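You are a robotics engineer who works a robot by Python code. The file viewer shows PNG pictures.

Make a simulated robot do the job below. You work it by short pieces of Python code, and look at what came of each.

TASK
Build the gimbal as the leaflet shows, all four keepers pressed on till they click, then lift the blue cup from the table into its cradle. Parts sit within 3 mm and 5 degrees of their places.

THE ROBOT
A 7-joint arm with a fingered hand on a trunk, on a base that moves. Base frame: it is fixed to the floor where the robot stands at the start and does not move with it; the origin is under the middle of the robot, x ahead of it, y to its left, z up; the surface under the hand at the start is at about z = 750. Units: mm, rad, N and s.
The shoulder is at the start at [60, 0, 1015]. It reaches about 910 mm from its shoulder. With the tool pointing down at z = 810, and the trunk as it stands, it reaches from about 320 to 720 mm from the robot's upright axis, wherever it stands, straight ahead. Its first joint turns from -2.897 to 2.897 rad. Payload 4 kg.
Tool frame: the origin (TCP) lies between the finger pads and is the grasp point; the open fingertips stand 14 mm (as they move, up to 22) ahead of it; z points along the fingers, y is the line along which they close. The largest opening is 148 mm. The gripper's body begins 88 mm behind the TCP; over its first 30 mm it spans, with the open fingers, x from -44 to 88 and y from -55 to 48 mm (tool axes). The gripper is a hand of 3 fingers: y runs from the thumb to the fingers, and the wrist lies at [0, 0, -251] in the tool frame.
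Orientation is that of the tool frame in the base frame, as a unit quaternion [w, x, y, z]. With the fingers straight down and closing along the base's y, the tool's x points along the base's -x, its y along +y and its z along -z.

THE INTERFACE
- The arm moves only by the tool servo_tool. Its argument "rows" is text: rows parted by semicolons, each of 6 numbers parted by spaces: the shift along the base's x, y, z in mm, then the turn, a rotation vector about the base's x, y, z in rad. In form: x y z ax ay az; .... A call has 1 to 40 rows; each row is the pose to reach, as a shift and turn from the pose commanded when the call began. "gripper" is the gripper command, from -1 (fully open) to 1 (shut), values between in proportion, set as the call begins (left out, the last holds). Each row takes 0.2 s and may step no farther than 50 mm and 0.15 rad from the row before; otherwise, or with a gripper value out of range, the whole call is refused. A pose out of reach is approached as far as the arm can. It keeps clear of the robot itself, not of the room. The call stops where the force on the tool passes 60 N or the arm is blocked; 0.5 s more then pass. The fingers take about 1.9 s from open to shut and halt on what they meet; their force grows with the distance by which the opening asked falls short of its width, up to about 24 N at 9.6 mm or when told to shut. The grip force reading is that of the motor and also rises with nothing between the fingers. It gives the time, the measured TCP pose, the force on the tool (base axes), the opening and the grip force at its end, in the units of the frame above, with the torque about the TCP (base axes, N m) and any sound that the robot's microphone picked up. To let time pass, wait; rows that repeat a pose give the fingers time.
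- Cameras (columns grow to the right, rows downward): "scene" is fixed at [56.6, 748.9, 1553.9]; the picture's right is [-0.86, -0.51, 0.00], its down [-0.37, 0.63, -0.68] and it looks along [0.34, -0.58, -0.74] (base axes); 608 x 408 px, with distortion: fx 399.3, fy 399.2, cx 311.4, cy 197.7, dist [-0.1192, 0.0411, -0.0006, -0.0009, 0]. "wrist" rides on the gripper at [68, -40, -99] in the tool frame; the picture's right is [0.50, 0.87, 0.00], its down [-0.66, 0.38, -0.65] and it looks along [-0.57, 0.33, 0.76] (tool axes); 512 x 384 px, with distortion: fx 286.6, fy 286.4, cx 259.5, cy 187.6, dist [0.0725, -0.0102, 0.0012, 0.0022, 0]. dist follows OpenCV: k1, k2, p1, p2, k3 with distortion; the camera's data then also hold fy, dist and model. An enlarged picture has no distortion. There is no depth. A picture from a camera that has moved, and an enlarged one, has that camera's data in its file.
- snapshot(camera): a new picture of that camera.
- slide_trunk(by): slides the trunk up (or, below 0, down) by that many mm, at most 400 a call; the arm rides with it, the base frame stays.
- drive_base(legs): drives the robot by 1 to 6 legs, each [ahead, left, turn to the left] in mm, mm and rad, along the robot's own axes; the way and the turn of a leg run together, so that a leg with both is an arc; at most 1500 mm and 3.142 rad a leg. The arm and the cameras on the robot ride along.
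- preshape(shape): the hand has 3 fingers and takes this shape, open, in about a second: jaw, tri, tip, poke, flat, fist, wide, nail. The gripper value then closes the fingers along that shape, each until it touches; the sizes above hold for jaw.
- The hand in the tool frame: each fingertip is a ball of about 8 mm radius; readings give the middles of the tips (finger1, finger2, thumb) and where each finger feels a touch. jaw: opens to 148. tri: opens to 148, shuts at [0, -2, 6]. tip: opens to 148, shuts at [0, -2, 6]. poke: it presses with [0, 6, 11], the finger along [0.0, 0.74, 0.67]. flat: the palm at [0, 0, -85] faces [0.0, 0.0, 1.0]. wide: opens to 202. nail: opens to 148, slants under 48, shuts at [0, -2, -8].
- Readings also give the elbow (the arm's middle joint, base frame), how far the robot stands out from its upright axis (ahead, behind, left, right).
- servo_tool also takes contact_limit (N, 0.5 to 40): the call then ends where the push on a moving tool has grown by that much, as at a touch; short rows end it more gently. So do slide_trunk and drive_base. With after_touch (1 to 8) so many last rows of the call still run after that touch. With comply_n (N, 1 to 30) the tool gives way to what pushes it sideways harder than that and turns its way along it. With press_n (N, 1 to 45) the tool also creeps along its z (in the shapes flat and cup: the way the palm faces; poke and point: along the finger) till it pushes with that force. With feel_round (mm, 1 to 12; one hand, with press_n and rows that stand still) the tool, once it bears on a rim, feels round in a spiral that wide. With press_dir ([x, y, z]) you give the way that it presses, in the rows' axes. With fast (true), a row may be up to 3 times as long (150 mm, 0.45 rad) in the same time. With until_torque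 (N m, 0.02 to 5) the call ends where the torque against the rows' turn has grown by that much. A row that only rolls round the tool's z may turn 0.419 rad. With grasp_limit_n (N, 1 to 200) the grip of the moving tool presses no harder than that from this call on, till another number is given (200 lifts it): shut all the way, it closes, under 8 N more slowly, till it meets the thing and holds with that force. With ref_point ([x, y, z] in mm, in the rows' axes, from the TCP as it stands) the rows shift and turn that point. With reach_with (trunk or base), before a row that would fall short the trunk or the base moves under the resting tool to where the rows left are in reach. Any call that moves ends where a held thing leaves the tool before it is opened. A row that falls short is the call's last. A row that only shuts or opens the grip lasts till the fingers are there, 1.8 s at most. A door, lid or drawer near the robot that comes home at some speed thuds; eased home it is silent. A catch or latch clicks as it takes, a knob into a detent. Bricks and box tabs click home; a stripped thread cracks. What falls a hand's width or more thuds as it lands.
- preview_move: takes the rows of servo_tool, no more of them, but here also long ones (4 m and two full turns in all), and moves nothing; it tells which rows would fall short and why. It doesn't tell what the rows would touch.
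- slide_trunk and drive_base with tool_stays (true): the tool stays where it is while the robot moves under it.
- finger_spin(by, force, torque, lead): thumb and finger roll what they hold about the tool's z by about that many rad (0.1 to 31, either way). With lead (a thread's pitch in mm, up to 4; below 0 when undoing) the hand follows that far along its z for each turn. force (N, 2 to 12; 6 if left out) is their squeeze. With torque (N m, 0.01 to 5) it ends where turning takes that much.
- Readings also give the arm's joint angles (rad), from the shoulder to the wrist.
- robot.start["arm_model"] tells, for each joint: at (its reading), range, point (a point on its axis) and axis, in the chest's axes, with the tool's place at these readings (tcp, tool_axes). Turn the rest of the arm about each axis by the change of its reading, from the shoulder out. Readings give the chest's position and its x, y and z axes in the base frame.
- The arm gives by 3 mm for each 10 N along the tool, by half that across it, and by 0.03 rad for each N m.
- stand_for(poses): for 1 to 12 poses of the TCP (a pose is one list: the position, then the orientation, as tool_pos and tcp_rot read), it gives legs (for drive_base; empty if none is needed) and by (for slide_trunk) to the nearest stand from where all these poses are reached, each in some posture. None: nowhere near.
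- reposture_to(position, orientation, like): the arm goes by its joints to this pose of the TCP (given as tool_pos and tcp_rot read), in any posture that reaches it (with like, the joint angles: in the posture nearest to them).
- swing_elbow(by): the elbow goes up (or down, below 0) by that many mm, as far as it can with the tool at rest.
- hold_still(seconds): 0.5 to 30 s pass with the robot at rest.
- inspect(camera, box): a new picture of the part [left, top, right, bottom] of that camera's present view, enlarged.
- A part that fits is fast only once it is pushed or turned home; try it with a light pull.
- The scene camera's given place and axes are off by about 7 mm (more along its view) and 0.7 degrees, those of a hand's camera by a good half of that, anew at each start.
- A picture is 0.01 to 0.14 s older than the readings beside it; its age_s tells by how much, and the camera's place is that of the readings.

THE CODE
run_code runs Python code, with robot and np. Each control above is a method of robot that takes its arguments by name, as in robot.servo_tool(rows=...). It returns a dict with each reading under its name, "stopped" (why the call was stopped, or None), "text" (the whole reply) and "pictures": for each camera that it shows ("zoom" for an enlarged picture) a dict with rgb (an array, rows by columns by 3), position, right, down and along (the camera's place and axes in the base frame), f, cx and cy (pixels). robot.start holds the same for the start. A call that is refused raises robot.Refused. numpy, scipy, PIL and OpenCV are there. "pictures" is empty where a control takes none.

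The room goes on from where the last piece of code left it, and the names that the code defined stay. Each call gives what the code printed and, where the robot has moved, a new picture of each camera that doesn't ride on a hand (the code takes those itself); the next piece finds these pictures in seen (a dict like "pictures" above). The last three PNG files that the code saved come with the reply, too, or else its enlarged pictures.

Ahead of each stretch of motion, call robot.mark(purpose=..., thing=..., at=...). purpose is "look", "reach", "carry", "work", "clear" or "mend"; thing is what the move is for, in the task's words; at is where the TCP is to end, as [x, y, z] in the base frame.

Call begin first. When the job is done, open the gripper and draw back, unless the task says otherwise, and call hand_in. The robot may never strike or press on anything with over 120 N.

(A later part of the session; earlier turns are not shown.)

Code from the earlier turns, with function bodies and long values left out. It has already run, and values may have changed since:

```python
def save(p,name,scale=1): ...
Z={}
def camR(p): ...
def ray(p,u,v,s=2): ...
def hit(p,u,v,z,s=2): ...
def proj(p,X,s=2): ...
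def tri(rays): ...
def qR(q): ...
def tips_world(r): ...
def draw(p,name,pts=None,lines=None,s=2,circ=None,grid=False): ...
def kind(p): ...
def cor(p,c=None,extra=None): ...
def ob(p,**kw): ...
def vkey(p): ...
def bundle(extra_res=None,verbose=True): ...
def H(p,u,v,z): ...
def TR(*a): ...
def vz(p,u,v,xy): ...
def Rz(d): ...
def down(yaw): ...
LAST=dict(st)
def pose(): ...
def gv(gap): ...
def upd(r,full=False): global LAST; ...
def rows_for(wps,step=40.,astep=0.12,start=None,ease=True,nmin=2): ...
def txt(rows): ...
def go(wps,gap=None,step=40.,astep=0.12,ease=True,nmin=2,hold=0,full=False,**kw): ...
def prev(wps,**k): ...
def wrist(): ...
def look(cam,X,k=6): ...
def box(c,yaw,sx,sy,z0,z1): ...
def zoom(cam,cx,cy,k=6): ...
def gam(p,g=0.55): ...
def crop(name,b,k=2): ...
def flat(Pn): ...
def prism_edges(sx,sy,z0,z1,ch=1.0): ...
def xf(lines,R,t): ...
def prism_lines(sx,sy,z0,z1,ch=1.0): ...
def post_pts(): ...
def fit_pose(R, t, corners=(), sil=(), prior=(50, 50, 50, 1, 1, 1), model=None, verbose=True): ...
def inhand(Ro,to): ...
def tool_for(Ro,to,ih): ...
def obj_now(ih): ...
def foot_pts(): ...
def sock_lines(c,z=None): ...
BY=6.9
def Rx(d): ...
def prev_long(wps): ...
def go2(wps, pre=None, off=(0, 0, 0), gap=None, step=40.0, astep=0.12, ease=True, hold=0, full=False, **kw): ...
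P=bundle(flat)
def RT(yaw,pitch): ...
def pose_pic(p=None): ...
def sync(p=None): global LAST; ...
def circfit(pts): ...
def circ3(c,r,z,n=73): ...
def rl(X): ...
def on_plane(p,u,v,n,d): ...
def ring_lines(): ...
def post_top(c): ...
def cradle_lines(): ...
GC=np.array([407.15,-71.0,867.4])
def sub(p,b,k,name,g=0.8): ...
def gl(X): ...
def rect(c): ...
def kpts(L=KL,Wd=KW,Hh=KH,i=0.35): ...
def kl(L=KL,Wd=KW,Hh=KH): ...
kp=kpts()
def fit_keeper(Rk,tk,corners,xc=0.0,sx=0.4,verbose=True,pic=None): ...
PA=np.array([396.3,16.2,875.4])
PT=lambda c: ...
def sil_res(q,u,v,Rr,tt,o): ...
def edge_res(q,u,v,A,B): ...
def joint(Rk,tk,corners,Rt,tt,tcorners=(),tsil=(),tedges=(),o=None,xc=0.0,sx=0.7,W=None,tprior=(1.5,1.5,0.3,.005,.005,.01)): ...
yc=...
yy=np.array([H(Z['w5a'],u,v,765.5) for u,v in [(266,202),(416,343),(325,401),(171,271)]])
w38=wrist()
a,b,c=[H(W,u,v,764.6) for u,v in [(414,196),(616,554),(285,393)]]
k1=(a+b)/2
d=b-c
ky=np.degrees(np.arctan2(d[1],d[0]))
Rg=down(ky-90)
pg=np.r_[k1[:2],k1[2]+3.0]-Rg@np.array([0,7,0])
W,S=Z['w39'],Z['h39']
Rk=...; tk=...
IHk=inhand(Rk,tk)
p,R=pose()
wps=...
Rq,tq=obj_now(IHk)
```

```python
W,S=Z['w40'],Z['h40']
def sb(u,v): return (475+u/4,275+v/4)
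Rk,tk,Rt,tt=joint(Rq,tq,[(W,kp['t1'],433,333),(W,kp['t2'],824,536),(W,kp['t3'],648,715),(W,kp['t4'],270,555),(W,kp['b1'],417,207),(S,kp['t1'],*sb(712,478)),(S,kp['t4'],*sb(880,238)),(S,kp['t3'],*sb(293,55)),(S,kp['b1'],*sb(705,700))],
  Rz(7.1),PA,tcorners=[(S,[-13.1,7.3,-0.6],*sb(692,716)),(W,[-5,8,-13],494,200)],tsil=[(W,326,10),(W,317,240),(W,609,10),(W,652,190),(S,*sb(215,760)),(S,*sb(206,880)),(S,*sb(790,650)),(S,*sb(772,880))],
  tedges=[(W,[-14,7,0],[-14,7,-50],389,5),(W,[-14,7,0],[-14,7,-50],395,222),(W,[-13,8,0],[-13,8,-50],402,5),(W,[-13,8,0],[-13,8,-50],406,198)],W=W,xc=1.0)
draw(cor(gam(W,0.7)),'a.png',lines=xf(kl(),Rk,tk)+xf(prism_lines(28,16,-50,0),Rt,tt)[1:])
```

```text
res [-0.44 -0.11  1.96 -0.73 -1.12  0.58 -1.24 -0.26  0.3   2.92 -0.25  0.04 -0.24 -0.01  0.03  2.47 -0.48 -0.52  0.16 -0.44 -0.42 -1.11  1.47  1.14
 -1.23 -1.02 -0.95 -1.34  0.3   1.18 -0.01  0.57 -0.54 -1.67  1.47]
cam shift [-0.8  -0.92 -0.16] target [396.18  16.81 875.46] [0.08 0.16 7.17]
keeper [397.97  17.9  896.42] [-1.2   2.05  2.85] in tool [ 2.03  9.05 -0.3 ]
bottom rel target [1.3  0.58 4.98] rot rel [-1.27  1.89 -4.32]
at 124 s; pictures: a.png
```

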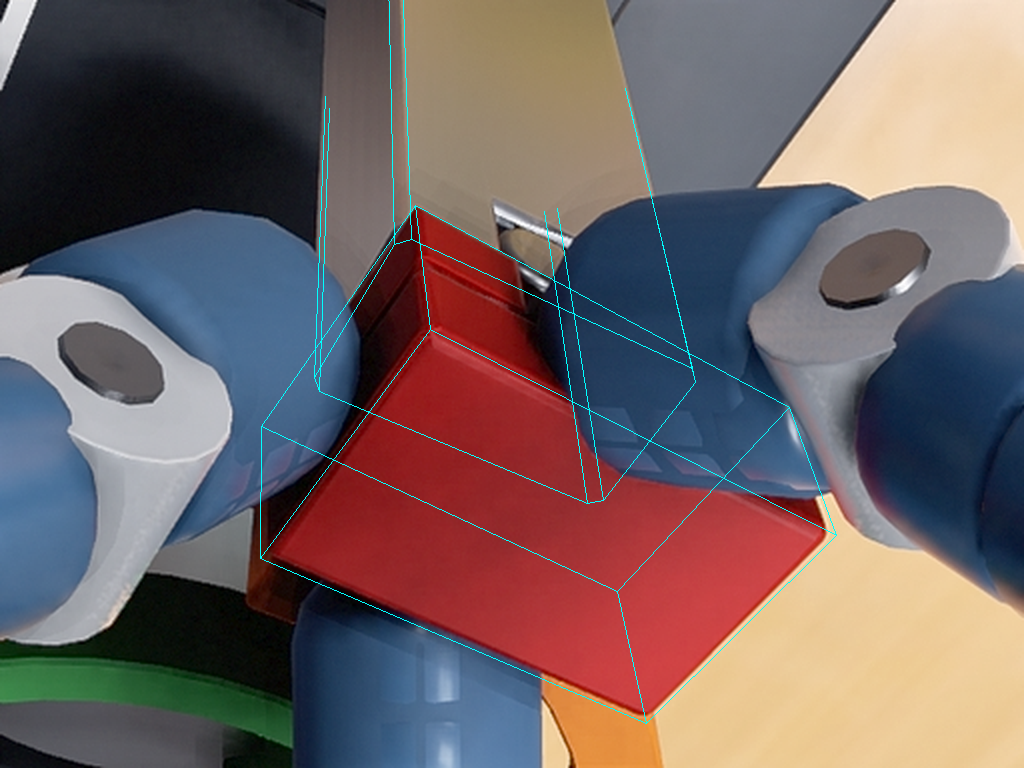

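```python
IHk=inhand(Rk,tk); PAt=tt.copy(); z0=pose()[0][2]
wps=[tool_for(Rz(7.2),PAt+[0,0,19],IHk),tool_for(Rz(7.2),PAt+[0,0,7.5],IHk)]
r0=rows_for(wps[:1],step=3,astep=0.05,ease=False); last=r0[-1]
rows=np.vstack([r0]+[last-np.array([0,0,z,0,0,0]) for z in np.arange(1.4,11.5,1.4)])
r=upd(robot.servo_tool(rows=txt(rows),contact_limit=3),True)
Z['w41']=zoom('wrist',280,150,3); print(sync(Z['w41']),z0)
save(gam(Z['w41'],0.7),'a.png',2)
Z['h41']=look('scene',PA,6); sub(Z['h41'],(475,275,775,500),4,'b.png',0.7)
```

```text
t: 125.7
tool_pos: [387.1, 12.0, 893.3]
tcp_rot: [0.014, 0.649, 0.76, 0.022]
contact_force: [1.5, 0.4, 1.3]
moment: [-0.03, 0.0, -0.01]
finger_gap: 21.6
finger_force: 5.8
shape: jaw
fingertips: [[15.2, 9.7, 5.0], [-16.8, 9.2, 5.3], [-0.4, -13.9, 3.7]]
touch: [[12.7, 8.4, 4.7], [-10.4, 8.8, 5.0], [-0.5, -9.4, 4.7]]
joint angles: [-0.291, 0.075, -0.272, 2.288, 0.051, 0.73, -0.173]
elbow: [121.9, 9.2, 1349.2]
joints allow a turn about the tool's z of: [3.142, -2.793]
trunk travel left (down, up): [-450.0, 140.0]
robot x, y, heading: [-0.7, 0.2, 0.0]
stands out: [432.0, 285.0, 327.0, 261.0]
chest position: [0.4, -0.6, 1014.6]
chest axes: [[1.0, 0.0, 0.0001], [0.0, 1.0, -0.0001], [-0.0001, 0.0001, 1.0]]
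stopped in row 6: the force on the tool changed by as much as was asked; the commanded pose now lies on the row's line, as far along as the tool got
[388.61  12.57 891.85] 896.1266071822355
at 126 s; pictures: scene, a.png, b.png
```

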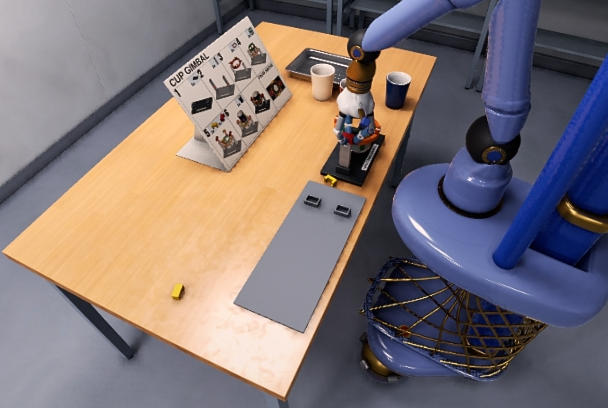

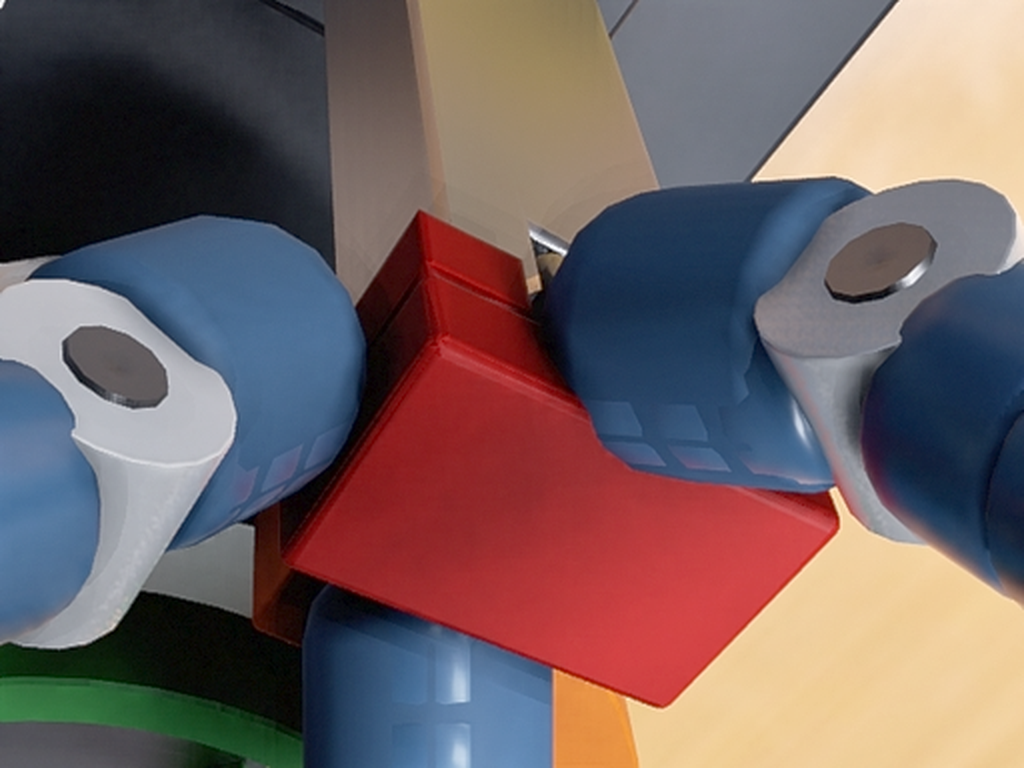

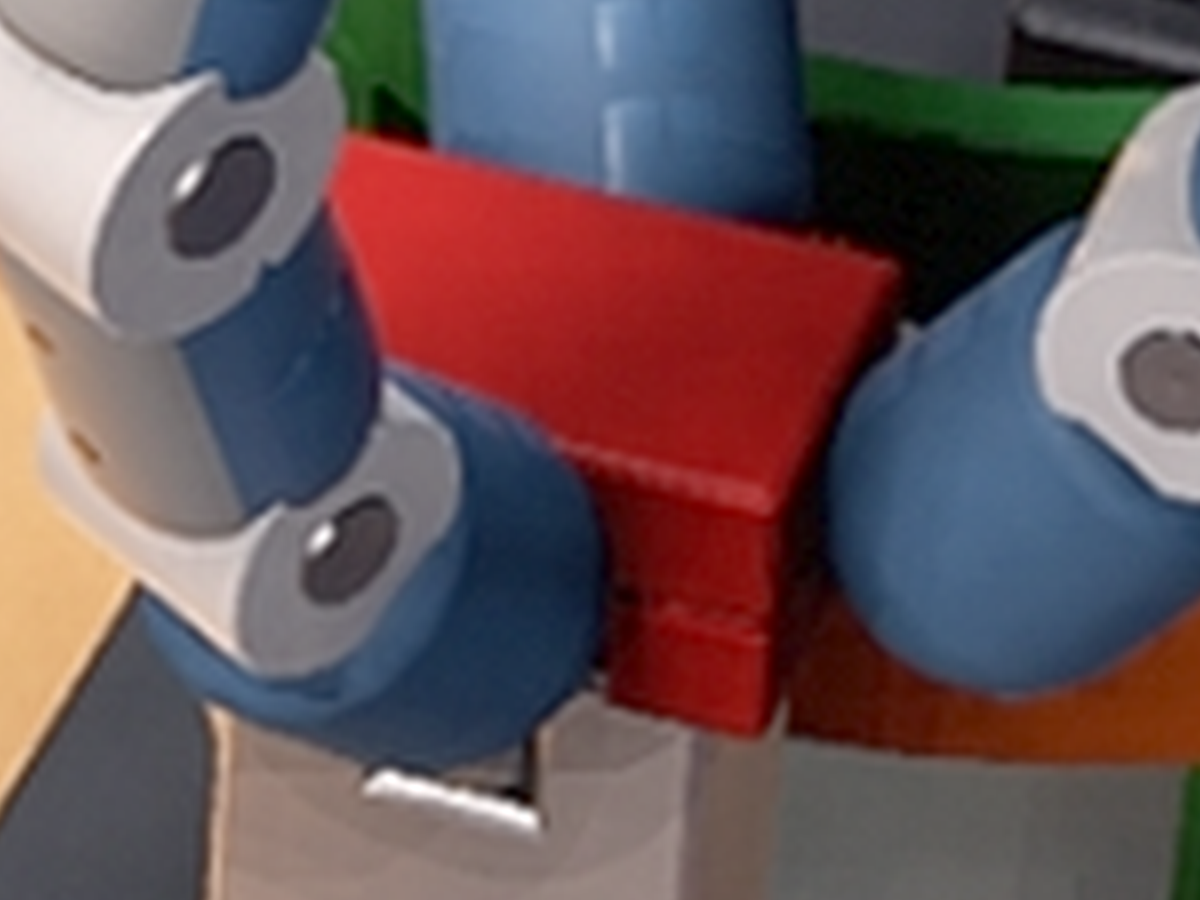

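```python
W,S=Z['w41'],Z['h41']; Rq,tq=obj_now(IHk)
Rk,tk,Rt,tt=joint(Rq,tq,[(W,kp['t1'],441,343),(W,kp['t2'],840,524),(W,kp['t3'],663,708),(W,kp['t4'],284,563),(W,kp['b1'],420,211),(S,kp['t1'],*sb(775,508)),(S,kp['t4'],*sb(900,265)),(S,kp['t3'],*sb(347,133)),(S,kp['b1'],*sb(762,735))],
  Rz(7.1),PA,tcorners=[(S,[-13.1,7.3,-0.6],*sb(692,716)),(W,[-5,8,-13],528,222)],tsil=[(W,325,10),(W,335,270),(W,600,10),(W,659,183),(S,*sb(215,760)),(S,*sb(206,880)),(S,*sb(785,730)),(S,*sb(772,880))],
  tedges=[(W,[-14,7,0],[-14,7,-50],408,5),(W,[-14,7,0],[-14,7,-50],436,212),(W,[-13,8,0],[-13,8,-50],418,5),(W,[-13,8,0],[-13,8,-50],448,218)],W=W,xc=1.5)
```

```text
res [ 0.1  -0.57  0.66  0.04 -0.61 -0.2  -1.22  0.31  0.27  2.46 -0.23  0.13  1.02  0.93 -9.97  0.33  0.22 -0.59  0.16 -0.76 -0.31 -1.09  0.41  1.28
 -0.26 -1.38 -0.92 -1.22  0.95  1.3   0.77  1.25 -1.24 -1.58  1.49]
cam shift [-1.55 -0.31 -0.15] target [396.26  16.57 875.41] [0.05 0.02 7.03]
keeper [396.43  16.31 892.54] [0.72 2.3  8.14] in tool [ 2.55  9.9  -0.3 ]
bottom rel target [-0.52 -0.09  1.14] rot rel [0.66 2.28 1.11]
at 126 s; pictures: none, as the robot has not moved
```

```python
IHk=inhand(Rk,tk); z0=pose()[0][2]
r0=rows_for([tool_for(Rz(7.2),tt+Rz(BY)@[0.1,0,17.3],IHk)],step=3,astep=0.05,ease=False,nmin=1); last=r0[-1]; print(r0)
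rows=np.vstack([r0]+[last-np.array([0,0,z,0,0,0]) for z in np.arange(1.2,10,1.2)])
r=upd(robot.servo_tool(rows=txt(rows),contact_limit=4),True)
Z['w42']=zoom('wrist',280,150,3); print(sync(Z['w42']),z0)
save(gam(Z['w42'],0.7),'a.png',2)
Z['h42']=look('scene',PA,6); sub(Z['h42'],(475,275,775,500),4,'b.png',0.7)
```

```text
[[-0.08  0.41 -0.18 -0.01 -0.04 -0.02]]
t: 127.5
tool_pos: [386.9, 14.0, 890.7]
tcp_rot: [0.035, 0.653, 0.756, 0.032]
contact_force: [0.5, -0.5, 1.5]
moment: [0.0, 0.02, -0.01]
finger_gap: 21.2
finger_force: 5.9
shape: jaw
fingertips: [[16.3, 8.1, 4.9], [-15.3, 8.8, 4.9], [-0.3, -15.2, 5.0]]
touch: [[12.5, 7.5, 5.7], [-10.6, 9.4, 5.6], [-0.2, -8.9, 5.7]]
joint angles: [-0.304, 0.054, -0.267, 2.327, 0.023, 0.67, -0.127]
elbow: [114.8, 6.5, 1348.0]
joints allow a turn about the tool's z of: [3.142, -2.793]
trunk travel left (down, up): [-450.0, 140.0]
robot x, y, heading: [-0.7, 0.2, 0.0]
stands out: [429.0, 285.0, 328.0, 261.0]
chest position: [0.4, -0.6, 1014.6]
chest axes: [[1.0, 0.0, 0.0001], [0.0, 1.0, -0.0001], [-0.0001, 0.0001, 1.0]]
stopped in row 6: the force on the tool changed by as much as was asked; the commanded pose now lies on the row's line, as far along as the tool got
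[388.04  13.89 890.71] 891.8454843920638
at 128 s; pictures: scene, a.png, b.png
```

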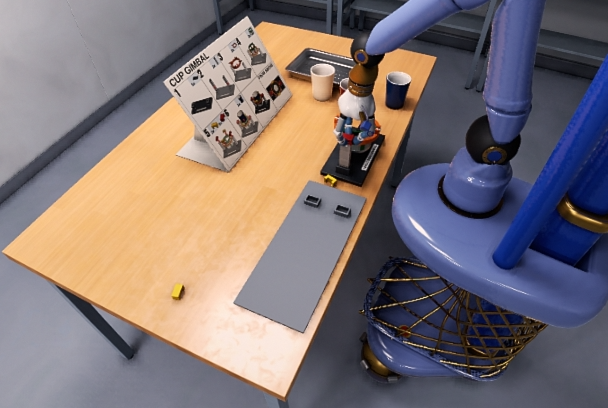

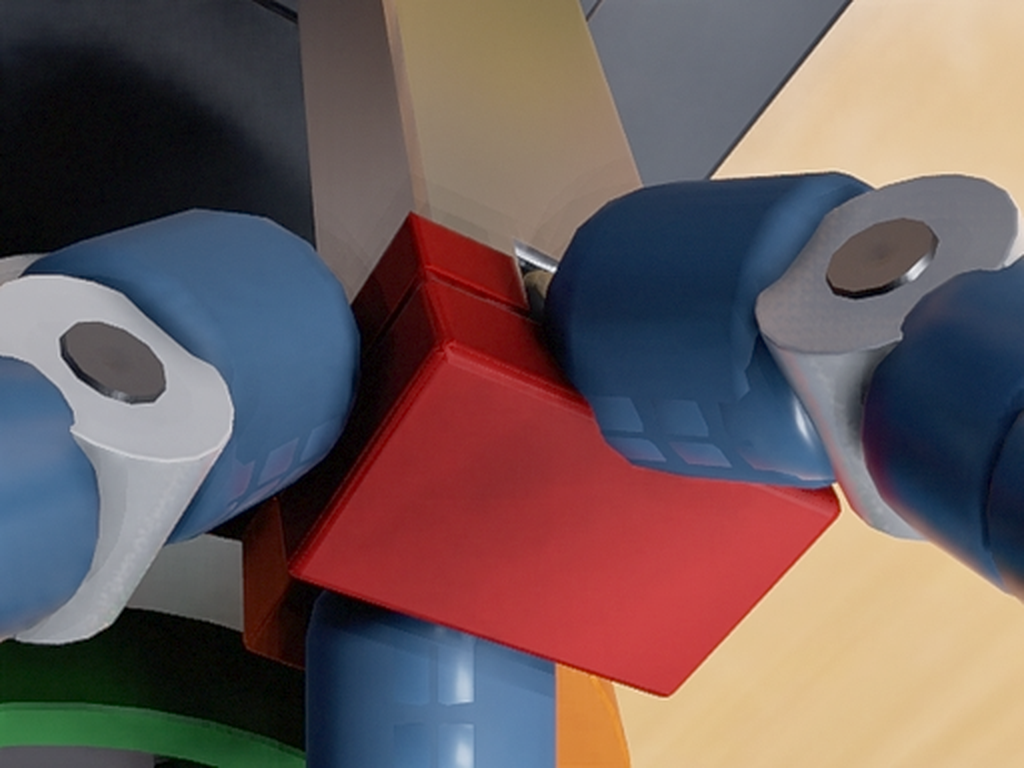

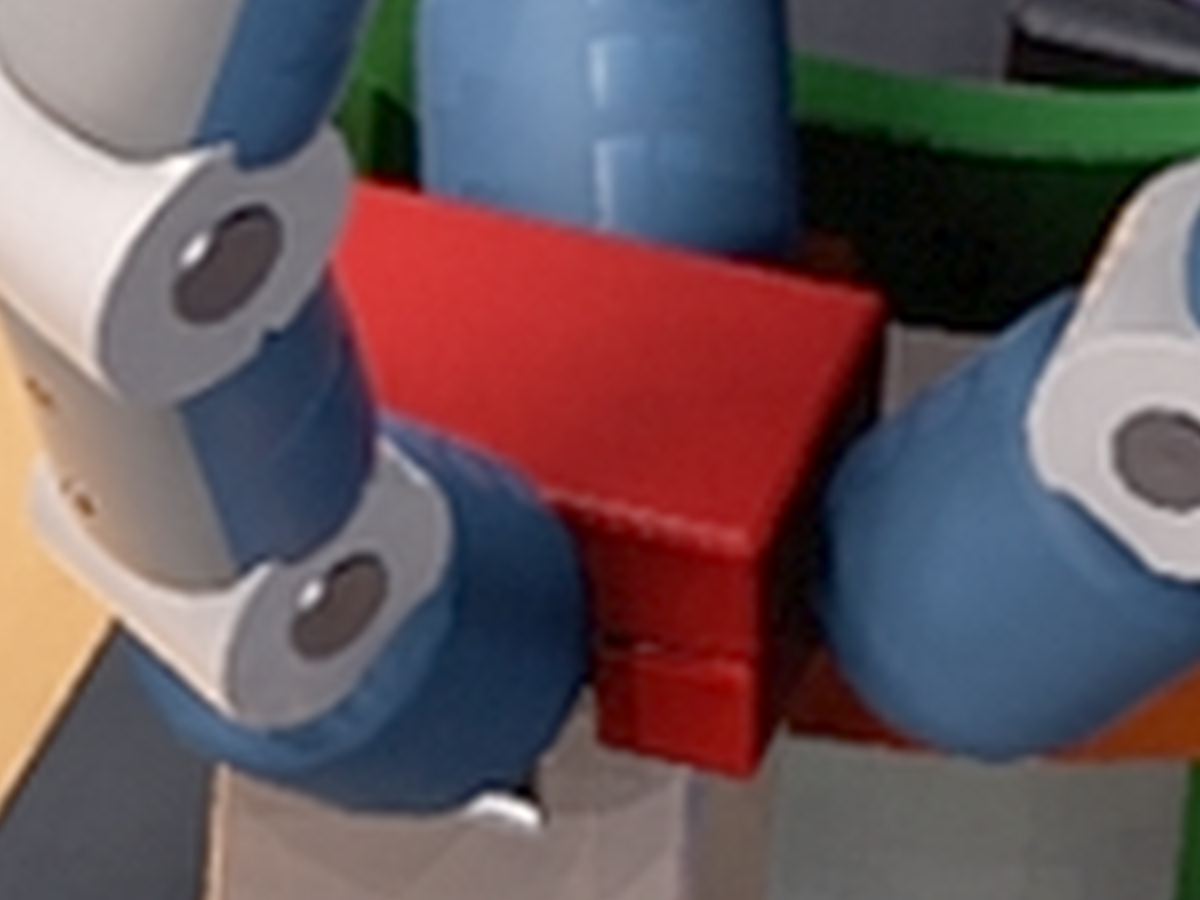

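```python
W,S=Z['w42'],Z['h42']; Rq,tq=obj_now(IHk)
Rk,tk,Rt,tt=joint(Rq,tq,[(W,kp['t1'],447,346),(W,kp['t2'],841,508),(W,kp['t3'],669,696),(W,kp['t4'],289,572),(W,kp['b1'],413,212),(S,kp['t1'],*sb(758,550)),(S,kp['t4'],*sb(884,296)),(S,kp['b1'],*sb(750,775))],
  Rz(7.1),PA,tcorners=[(S,[-13.1,7.3,-0.6],*sb(692,716)),(W,[-5,8,-13],515,243)],tsil=[(W,299,10),(W,316,245),(W,582,5),(W,639,180),(S,*sb(214,790)),(S,*sb(206,880)),(S,*sb(780,750)),(S,*sb(770,880))],
  tedges=[(W,[-14,7,0],[-14,7,-50],384,5),(W,[-14,7,0],[-14,7,-50],414,205),(W,[-13,8,0],[-13,8,-50],395,5),(W,[-13,8,0],[-13,8,-50],427,212)],W=W,xc=None)
for n in ('b1','b2','b3','b4'): print(n,Rt.T@(Rk@kp[n]+tk-tt))
draw(cor(gam(W,0.5)),'a.png',lines=xf(kl(),Rk,tk)+xf(prism_lines(28,16,-50,0),Rt,tt)[1:])
```

```text
res [-0.07 -0.08  1.67 -0.22 -0.4  -0.34 -0.45  0.3   0.3   1.99 -0.46  0.54  0.59  1.77  0.43 -0.59  0.04 -1.13 -1.28 -3.42  0.32  0.61 -1.08 -0.4
 -0.21 -0.69  0.55  1.33  0.71  0.58 -1.01 -1.93]
cam shift [-0.95 -0.41 -1.33] target [396.34  16.52 875.48] [ 0.23 -0.09  7.08]
keeper [396.49  18.1  890.73] [-0.76  3.28  8.21] in tool [ 3.19 10.06 -0.43]
bottom rel target [-0.57  1.31 -0.73] rot rel [-0.99  3.37  1.11]
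b1 [-18.19  12.03   0.46]
b2 [16.64 12.7  -1.59]
b3 [17.09 -9.39 -1.21]
b4 [-17.74 -10.06   0.84]
at 128 s; pictures: a.png
```

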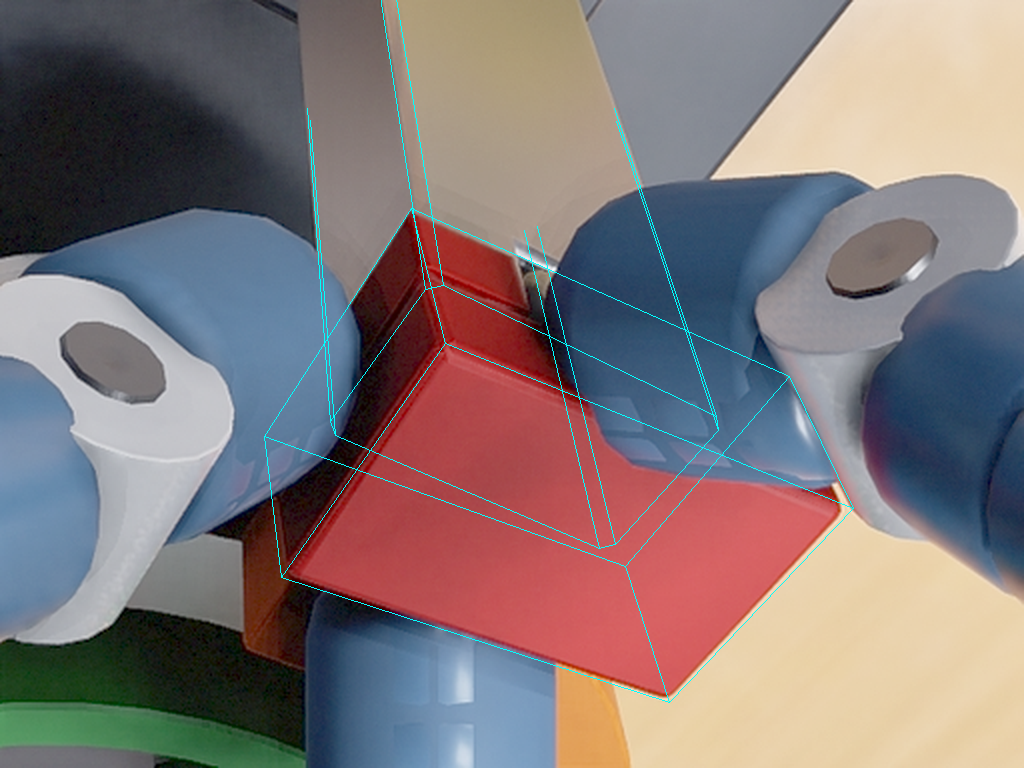

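```python
p,R=pose()
robot.mark(purpose='work',thing='second red keeper',at=[float(PA[0]),float(PA[1]),900.])
go2([(p+[0,0,20],None)],pre=2,gap=34,step=12,ease=False); sync()
Z['w43']=zoom('wrist',268,140,3); save(gam(Z['w43'],0.6),'a.png',2)
Z['h43']=look('scene',PA,6); sub(Z['h43'],(475,275,775,500),4,'b.png',0.7)
```

```text
t 129.7 pos [386.2  12.3 910. ] rpy [  5.4   -0.65 -81.51] F [-0.3, 0.6, 0.0] M [-0.02, 0.01, 0.0] gap 34.6 grip 0.0 stop None {"joints allow a turn about the tool's z of": [2.967, -2.793]}
at 130 s; pictures: scene, a.png, b.png
```

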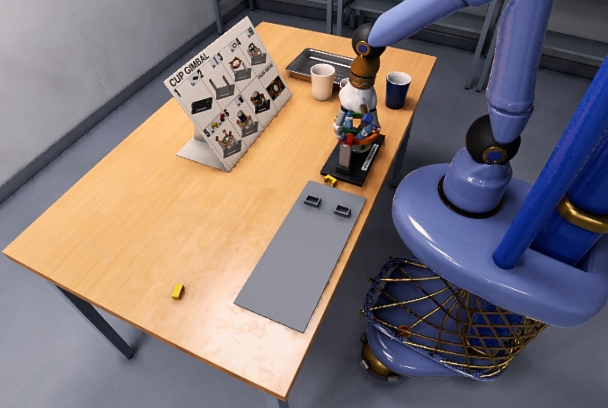

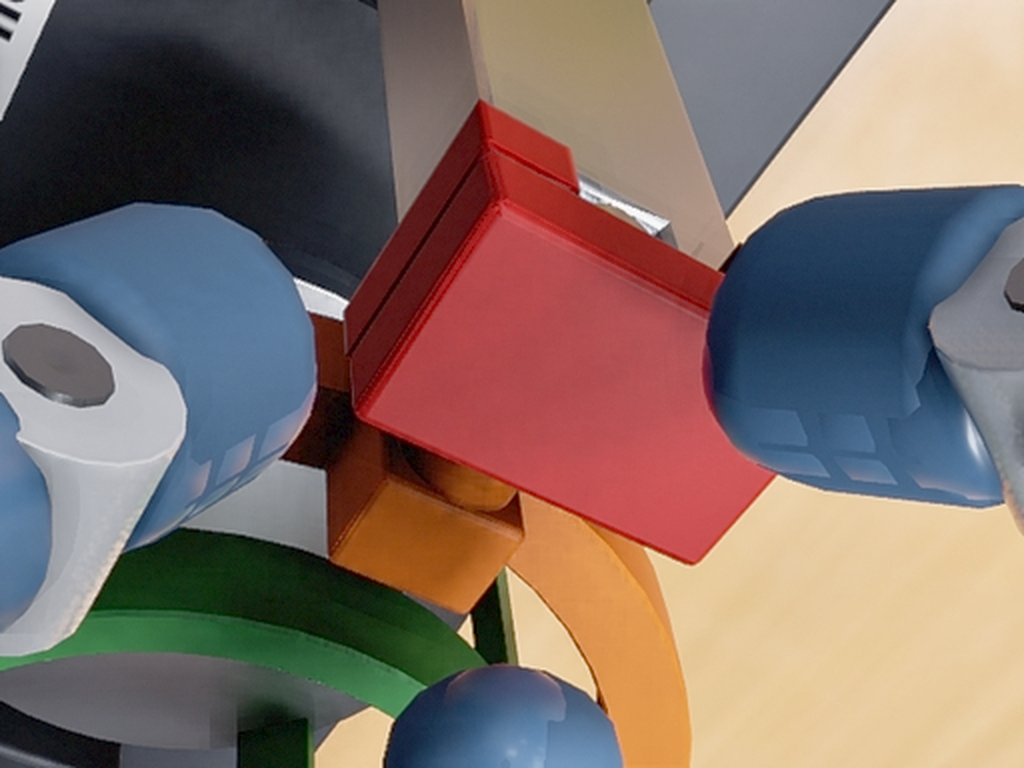

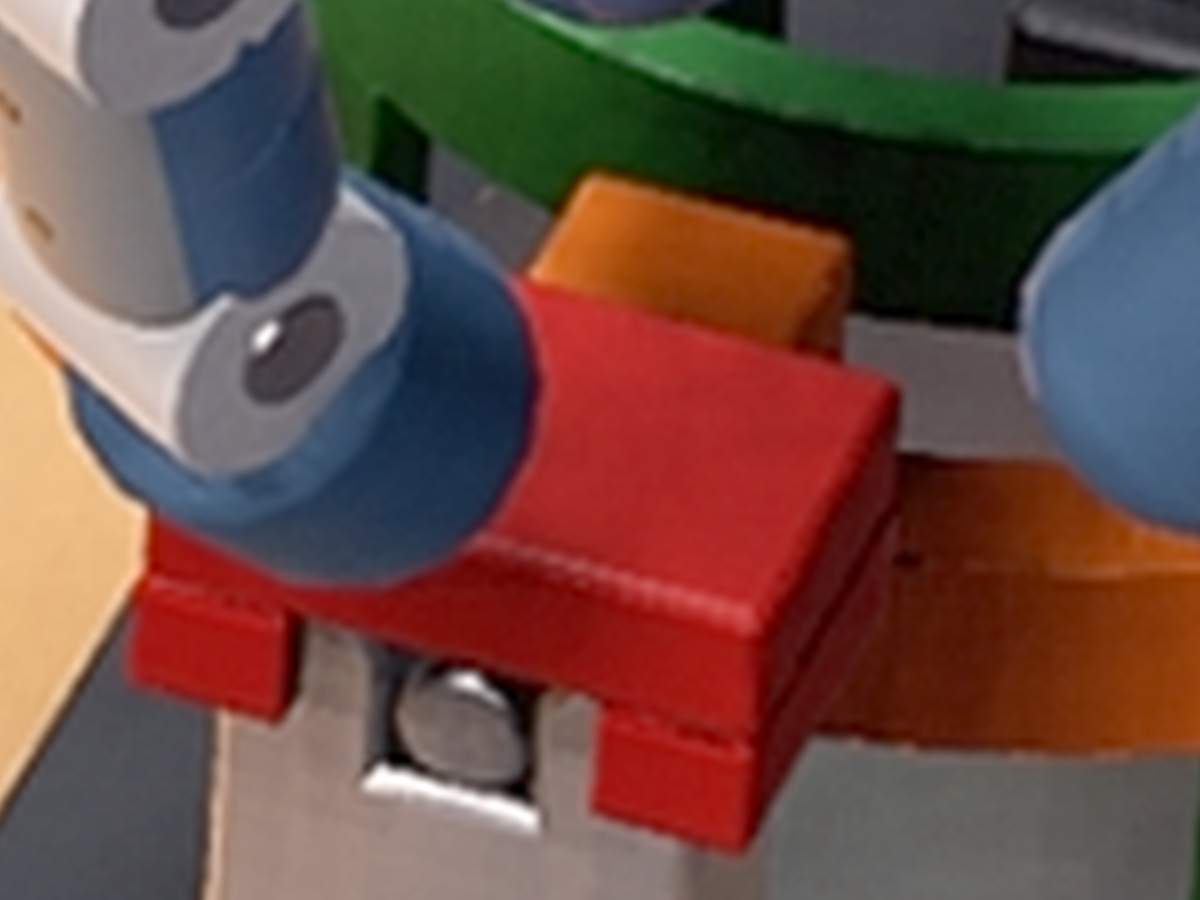

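```python
print(pose())
print(LAST['text'])
```

```text
(array([386.58,  12.58, 909.31]), array([[-0.15,  0.98,  0.09],
       [ 0.99,  0.15,  0.  ],
       [-0.01,  0.09, -1.  ]]))
t: 129.7
tool_pos: [386.2, 12.3, 910.0]
tcp_rot: [0.035, 0.652, 0.757, 0.032]
contact_force: [-0.3, 0.6, 0.0]
moment: [-0.02, 0.01, 0.0]
finger_gap: 34.6
finger_force: 0.0
shape: jaw
fingertips: [[21.5, 11.9, 5.6], [-22.1, 13.0, 6.6], [-0.3, -25.2, 6.1]]
joint angles: [-0.302, 0.009, -0.267, 2.302, 0.003, 0.737, -0.113]
elbow: [99.2, 1.8, 1350.2]
joints allow a turn about the tool's z of: [2.967, -2.793]
trunk travel left (down, up): [-450.0, 140.0]
robot x, y, heading: [-0.7, 0.2, 0.0]
stands out: [431.0, 285.0, 328.0, 261.0]
chest position: [0.6, -0.6, 1014.6]
chest axes: [[1.0, 0.0, -0.0001], [0.0, 1.0, -0.0001], [0.0001, 0.0001, 1.0]]
at 130 s; pictures: none, as the robot has not moved
```

```python
robot.mark(purpose='work',thing='second red keeper',at=[float(PA[0]),float(PA[1]),902.0])
sync()
go([(np.r_[PA[:2],908.5],down(BY-90))],gap=3,step=8,grasp_limit_n=200)
print(LAST['fingertips'])
p=wrist(); save(p,'w.png',2)
```

```text
t 131.4 pos [397.3  14.7 909.5] rpy [  0.34   0.3  -83.27] F [0.3, 0.4, -0.3] M [0.0, 0.01, -0.03] gap 5.6 grip 5.6 stop None {"joints allow a turn about the tool's z of": [3.142, -2.967]}
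[[11.3, 5.3, 6.4], [-9.2, 5.1, 6.3], [0.1, -10.9, 5.9]]
at 132 s; pictures: scene, w.png
```

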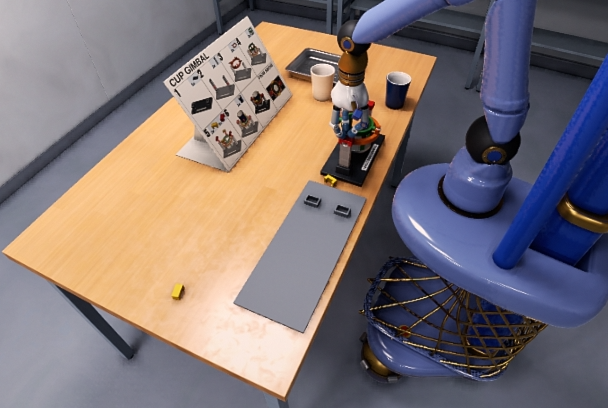

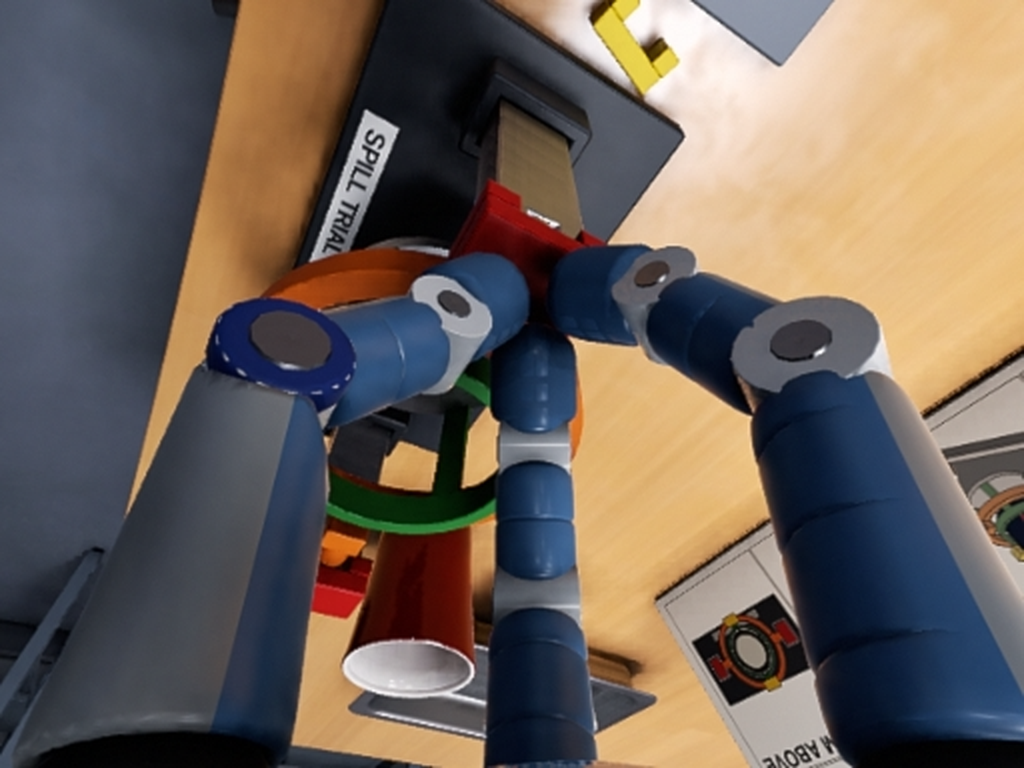

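```python
t=sync(); print(t)
dx,dy=(PA[:2]-t[:2])*0.8
dz=[3,5.5,7.5,9,10.5,12,13.5,15,16.5,18,19.5]
rows=np.array([[dx,dy,-z,0,0,0] for z in dz])
r=upd(robot.servo_tool(rows=txt(rows),contact_limit=18),True)
p=wrist(); save(p,'w.png',2)
```

```text
[396.37  15.45 909.1 ]
t: 133.9
tool_pos: [398.0, 17.6, 902.2]
tcp_rot: [0.0, 0.664, 0.748, 0.004]
contact_force: [1.6, 0.2, 3.4]
moment: [0.05, -0.01, 0.03]
finger_gap: 2.5
finger_force: 0.2
shape: jaw
fingertips: [[7.5, 5.3, 6.1], [-8.4, 5.0, 6.2], [-0.9, -10.0, 5.5]]
touch: [[7.1, 3.3, 14.4], -, [-1.6, -11.2, 15.1]]
joint angles: [-0.295, 0.113, -0.262, 2.203, 0.047, 0.824, -0.117]
elbow: [136.8, 10.9, 1345.4]
joints allow a turn about the tool's z of: [3.142, -2.967]
trunk travel left (down, up): [-450.0, 140.0]
robot x, y, heading: [-0.6, 0.2, 0.0]
stands out: [446.0, 285.0, 328.0, 261.0]
chest position: [0.5, -0.6, 1014.5]
chest axes: [[1.0, 0.0001, 0.0001], [-0.0001, 1.0, -0.0001], [-0.0001, 0.0001, 1.0]]
heard: snap
stopped in row 9: the force on the tool changed by as much as was asked; the commanded pose now lies on the row's line, as far along as the tool got
at 134 s; pictures: scene, w.png
```

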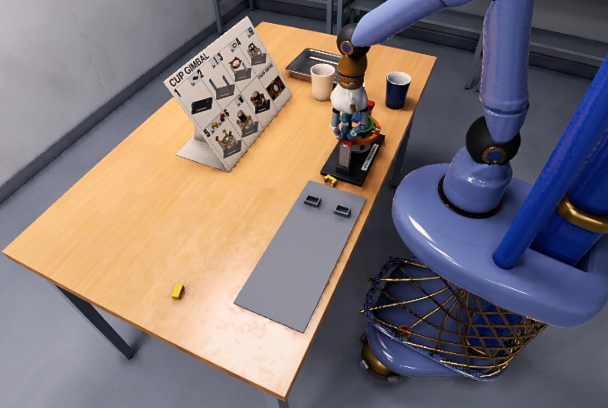

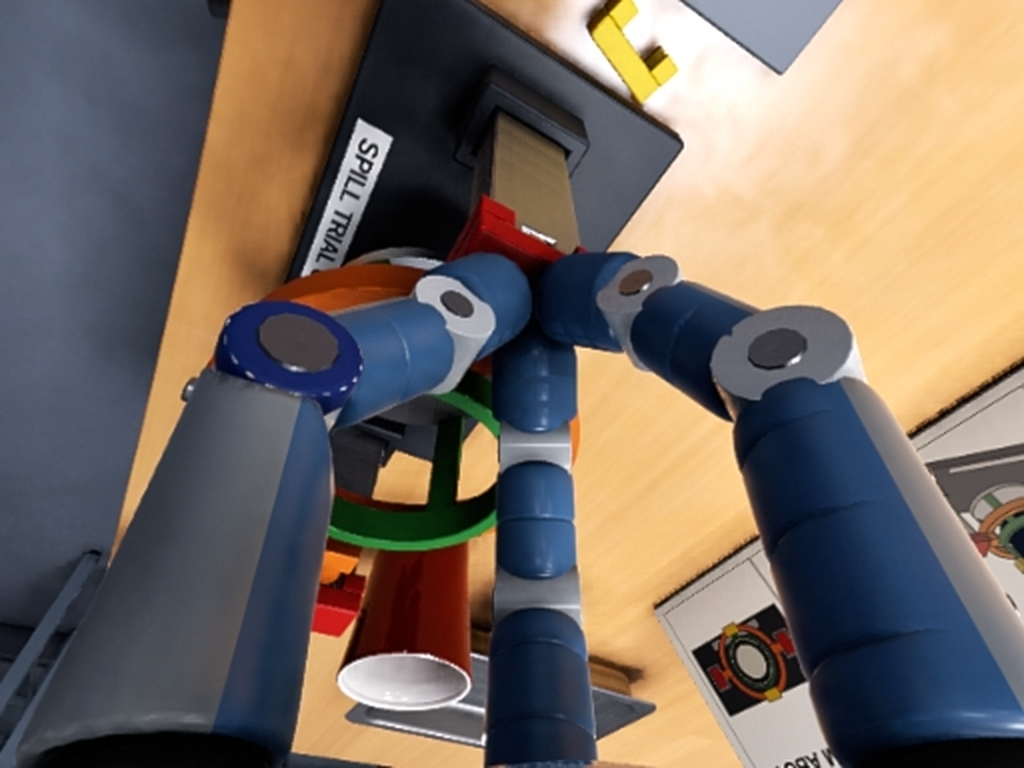

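```python
Z['w63y']=look('wrist',np.array([414.3,62.8,758]),6); save(gam(Z['w63y'],0.9),'a.png',2)
Z['s63y1']=look('scene',np.array([414.3,62.8,758]),6); save(Z['s63y1'],'b.png',2)
Z['s63y2']=look('scene',np.array([539,538,758]),6); save(Z['s63y2'],'c.png',2)
```

```text
at 134 s; pictures: a.png, b.png, c.png
```

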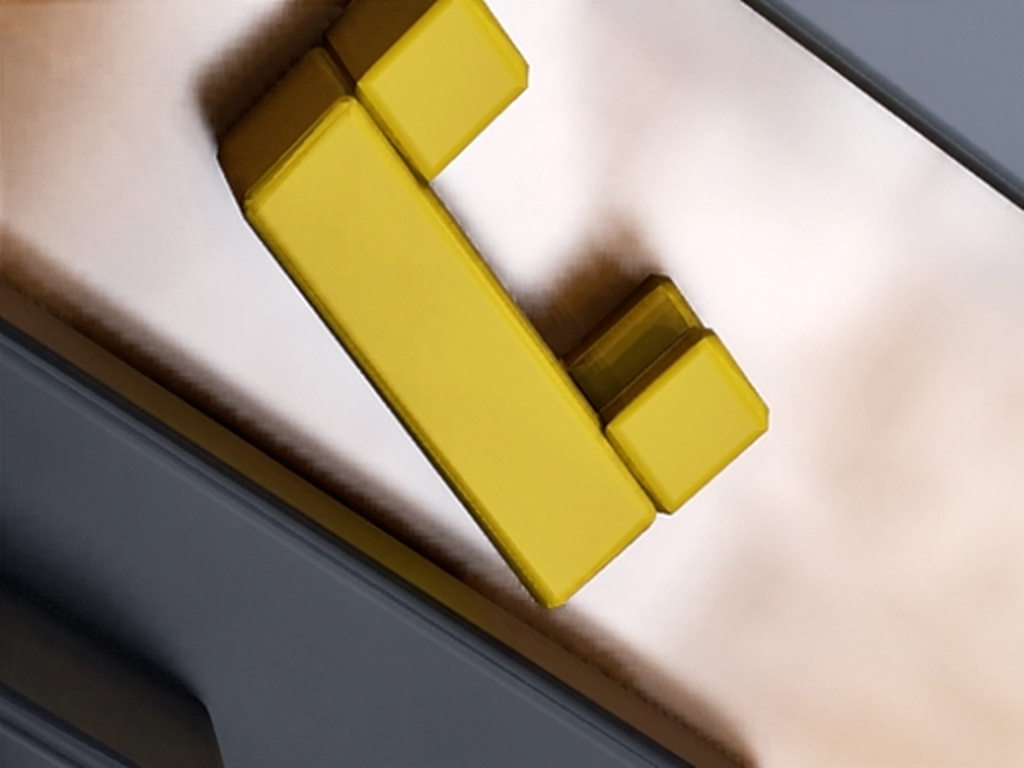

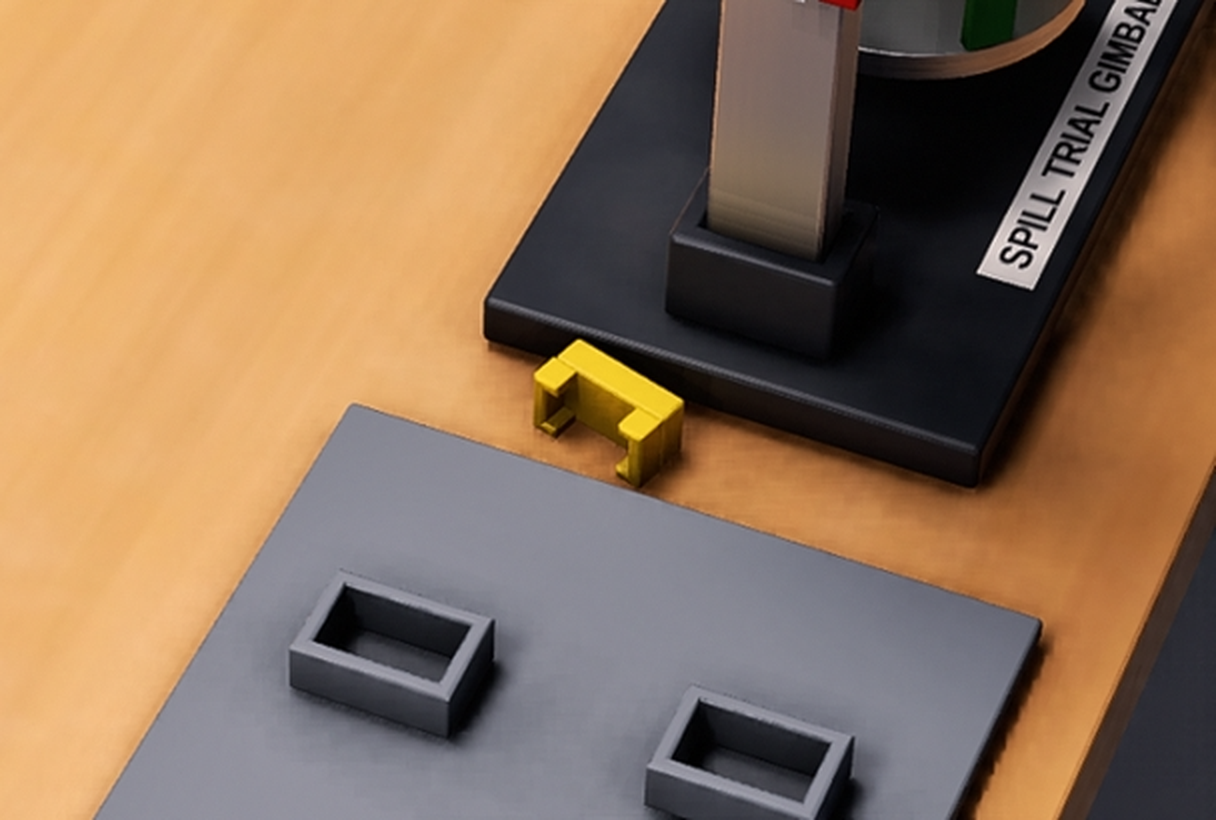

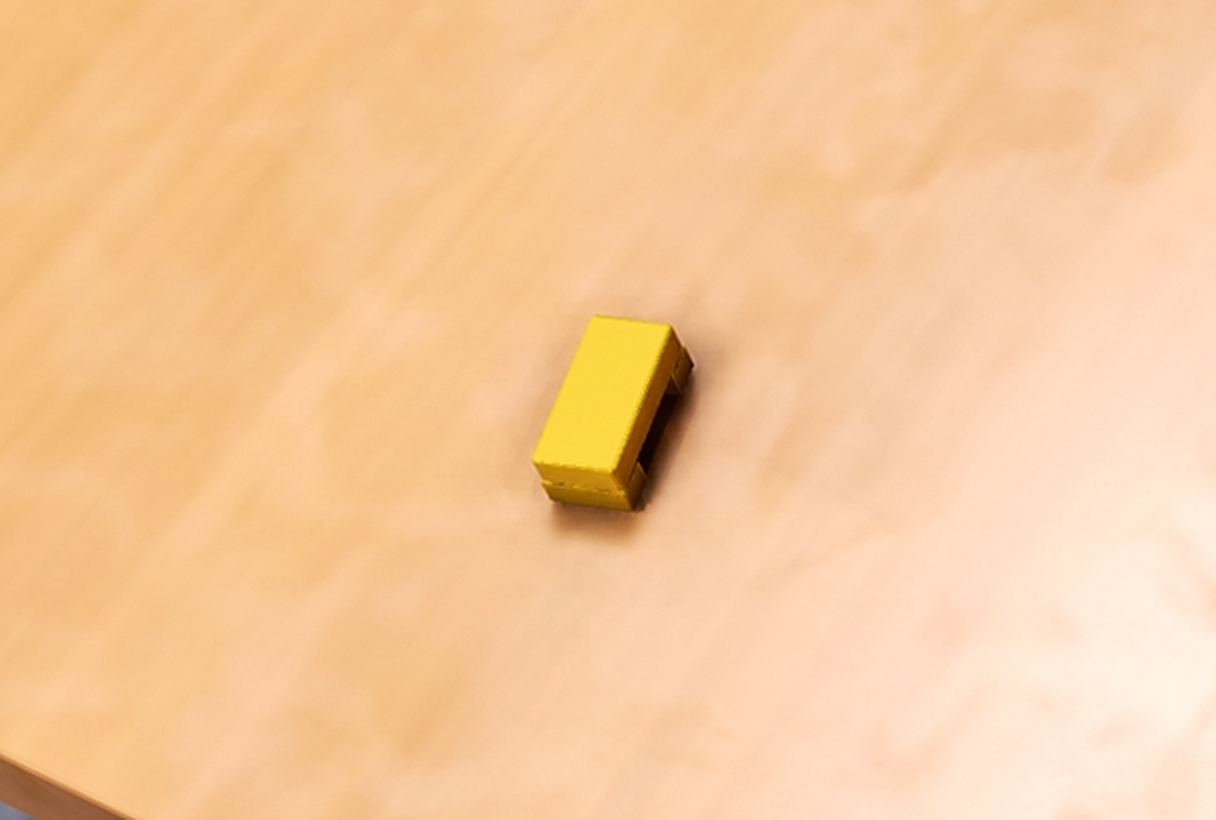

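```python
Z['s64h']=look('scene',np.array([398,17,1020]),2.6); 
p=Z['s64h']; t,R=pose()
lines=[]
for zz,rr in [(-88,44),(-118,44),(-150,44),(-200,44),(-251,44)]:
    a=np.linspace(0,2*np.pi,60); lines.append((R@np.c_[rr*np.cos(a),rr*np.sin(a),np.full(60,zz)].T).T+t)
draw(cor(gam(p,0.8)),'a.png',lines=lines)
Z['s64l']=look('scene',np.array([700,0,830]),2.2); save(Z['s64l'],'b.png',2)
print(robot.start['arm_model'])
```

```text
{'at': [-0.57491, 0.07208, -0.03526, 1.92213, 0.00262, 1.1472, -1.03254], 'range': [[-2.86234, 2.86234], [-1.46608, 2.05949], [-2.56563, 2.56563], [0.03491, 2.56563], [-2.86234, 2.86234], [-2.00713, 2.00713], [-3.00197, 3.00197]], 'point': [[60.0, -0.1, -161.7], [60.0, -0.1, 0.2], [66.1, 3.8, 100.9], [111.6, 31.7, 333.3], [205.4, 87.9, 324.1], [377.5, 190.7, 233.7], [377.5, 190.7, 163.7]], 'axis': [[0.0, 0.0001, -1.0], [-0.5437, 0.8393, 0.0001], [0.0604, 0.0391, 0.9974], [-0.5138, 0.8579, -0.0025], [0.7827, 0.4676, -0.4108], [-0.5129, 0.8585, -0.0001], [0.0003, 0.0001, -1.0]], 'slides': [False, False, False, False, False, False, False], 'tcp': [377.6, 190.8, -16.9], 'tool_axes': [[-1.0, -0.0003, -0.0003], [-0.0003, 1.0, 0.0001], [0.0003, 0.0001, -1.0]]}
at 134 s; pictures: a.png, b.png
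```

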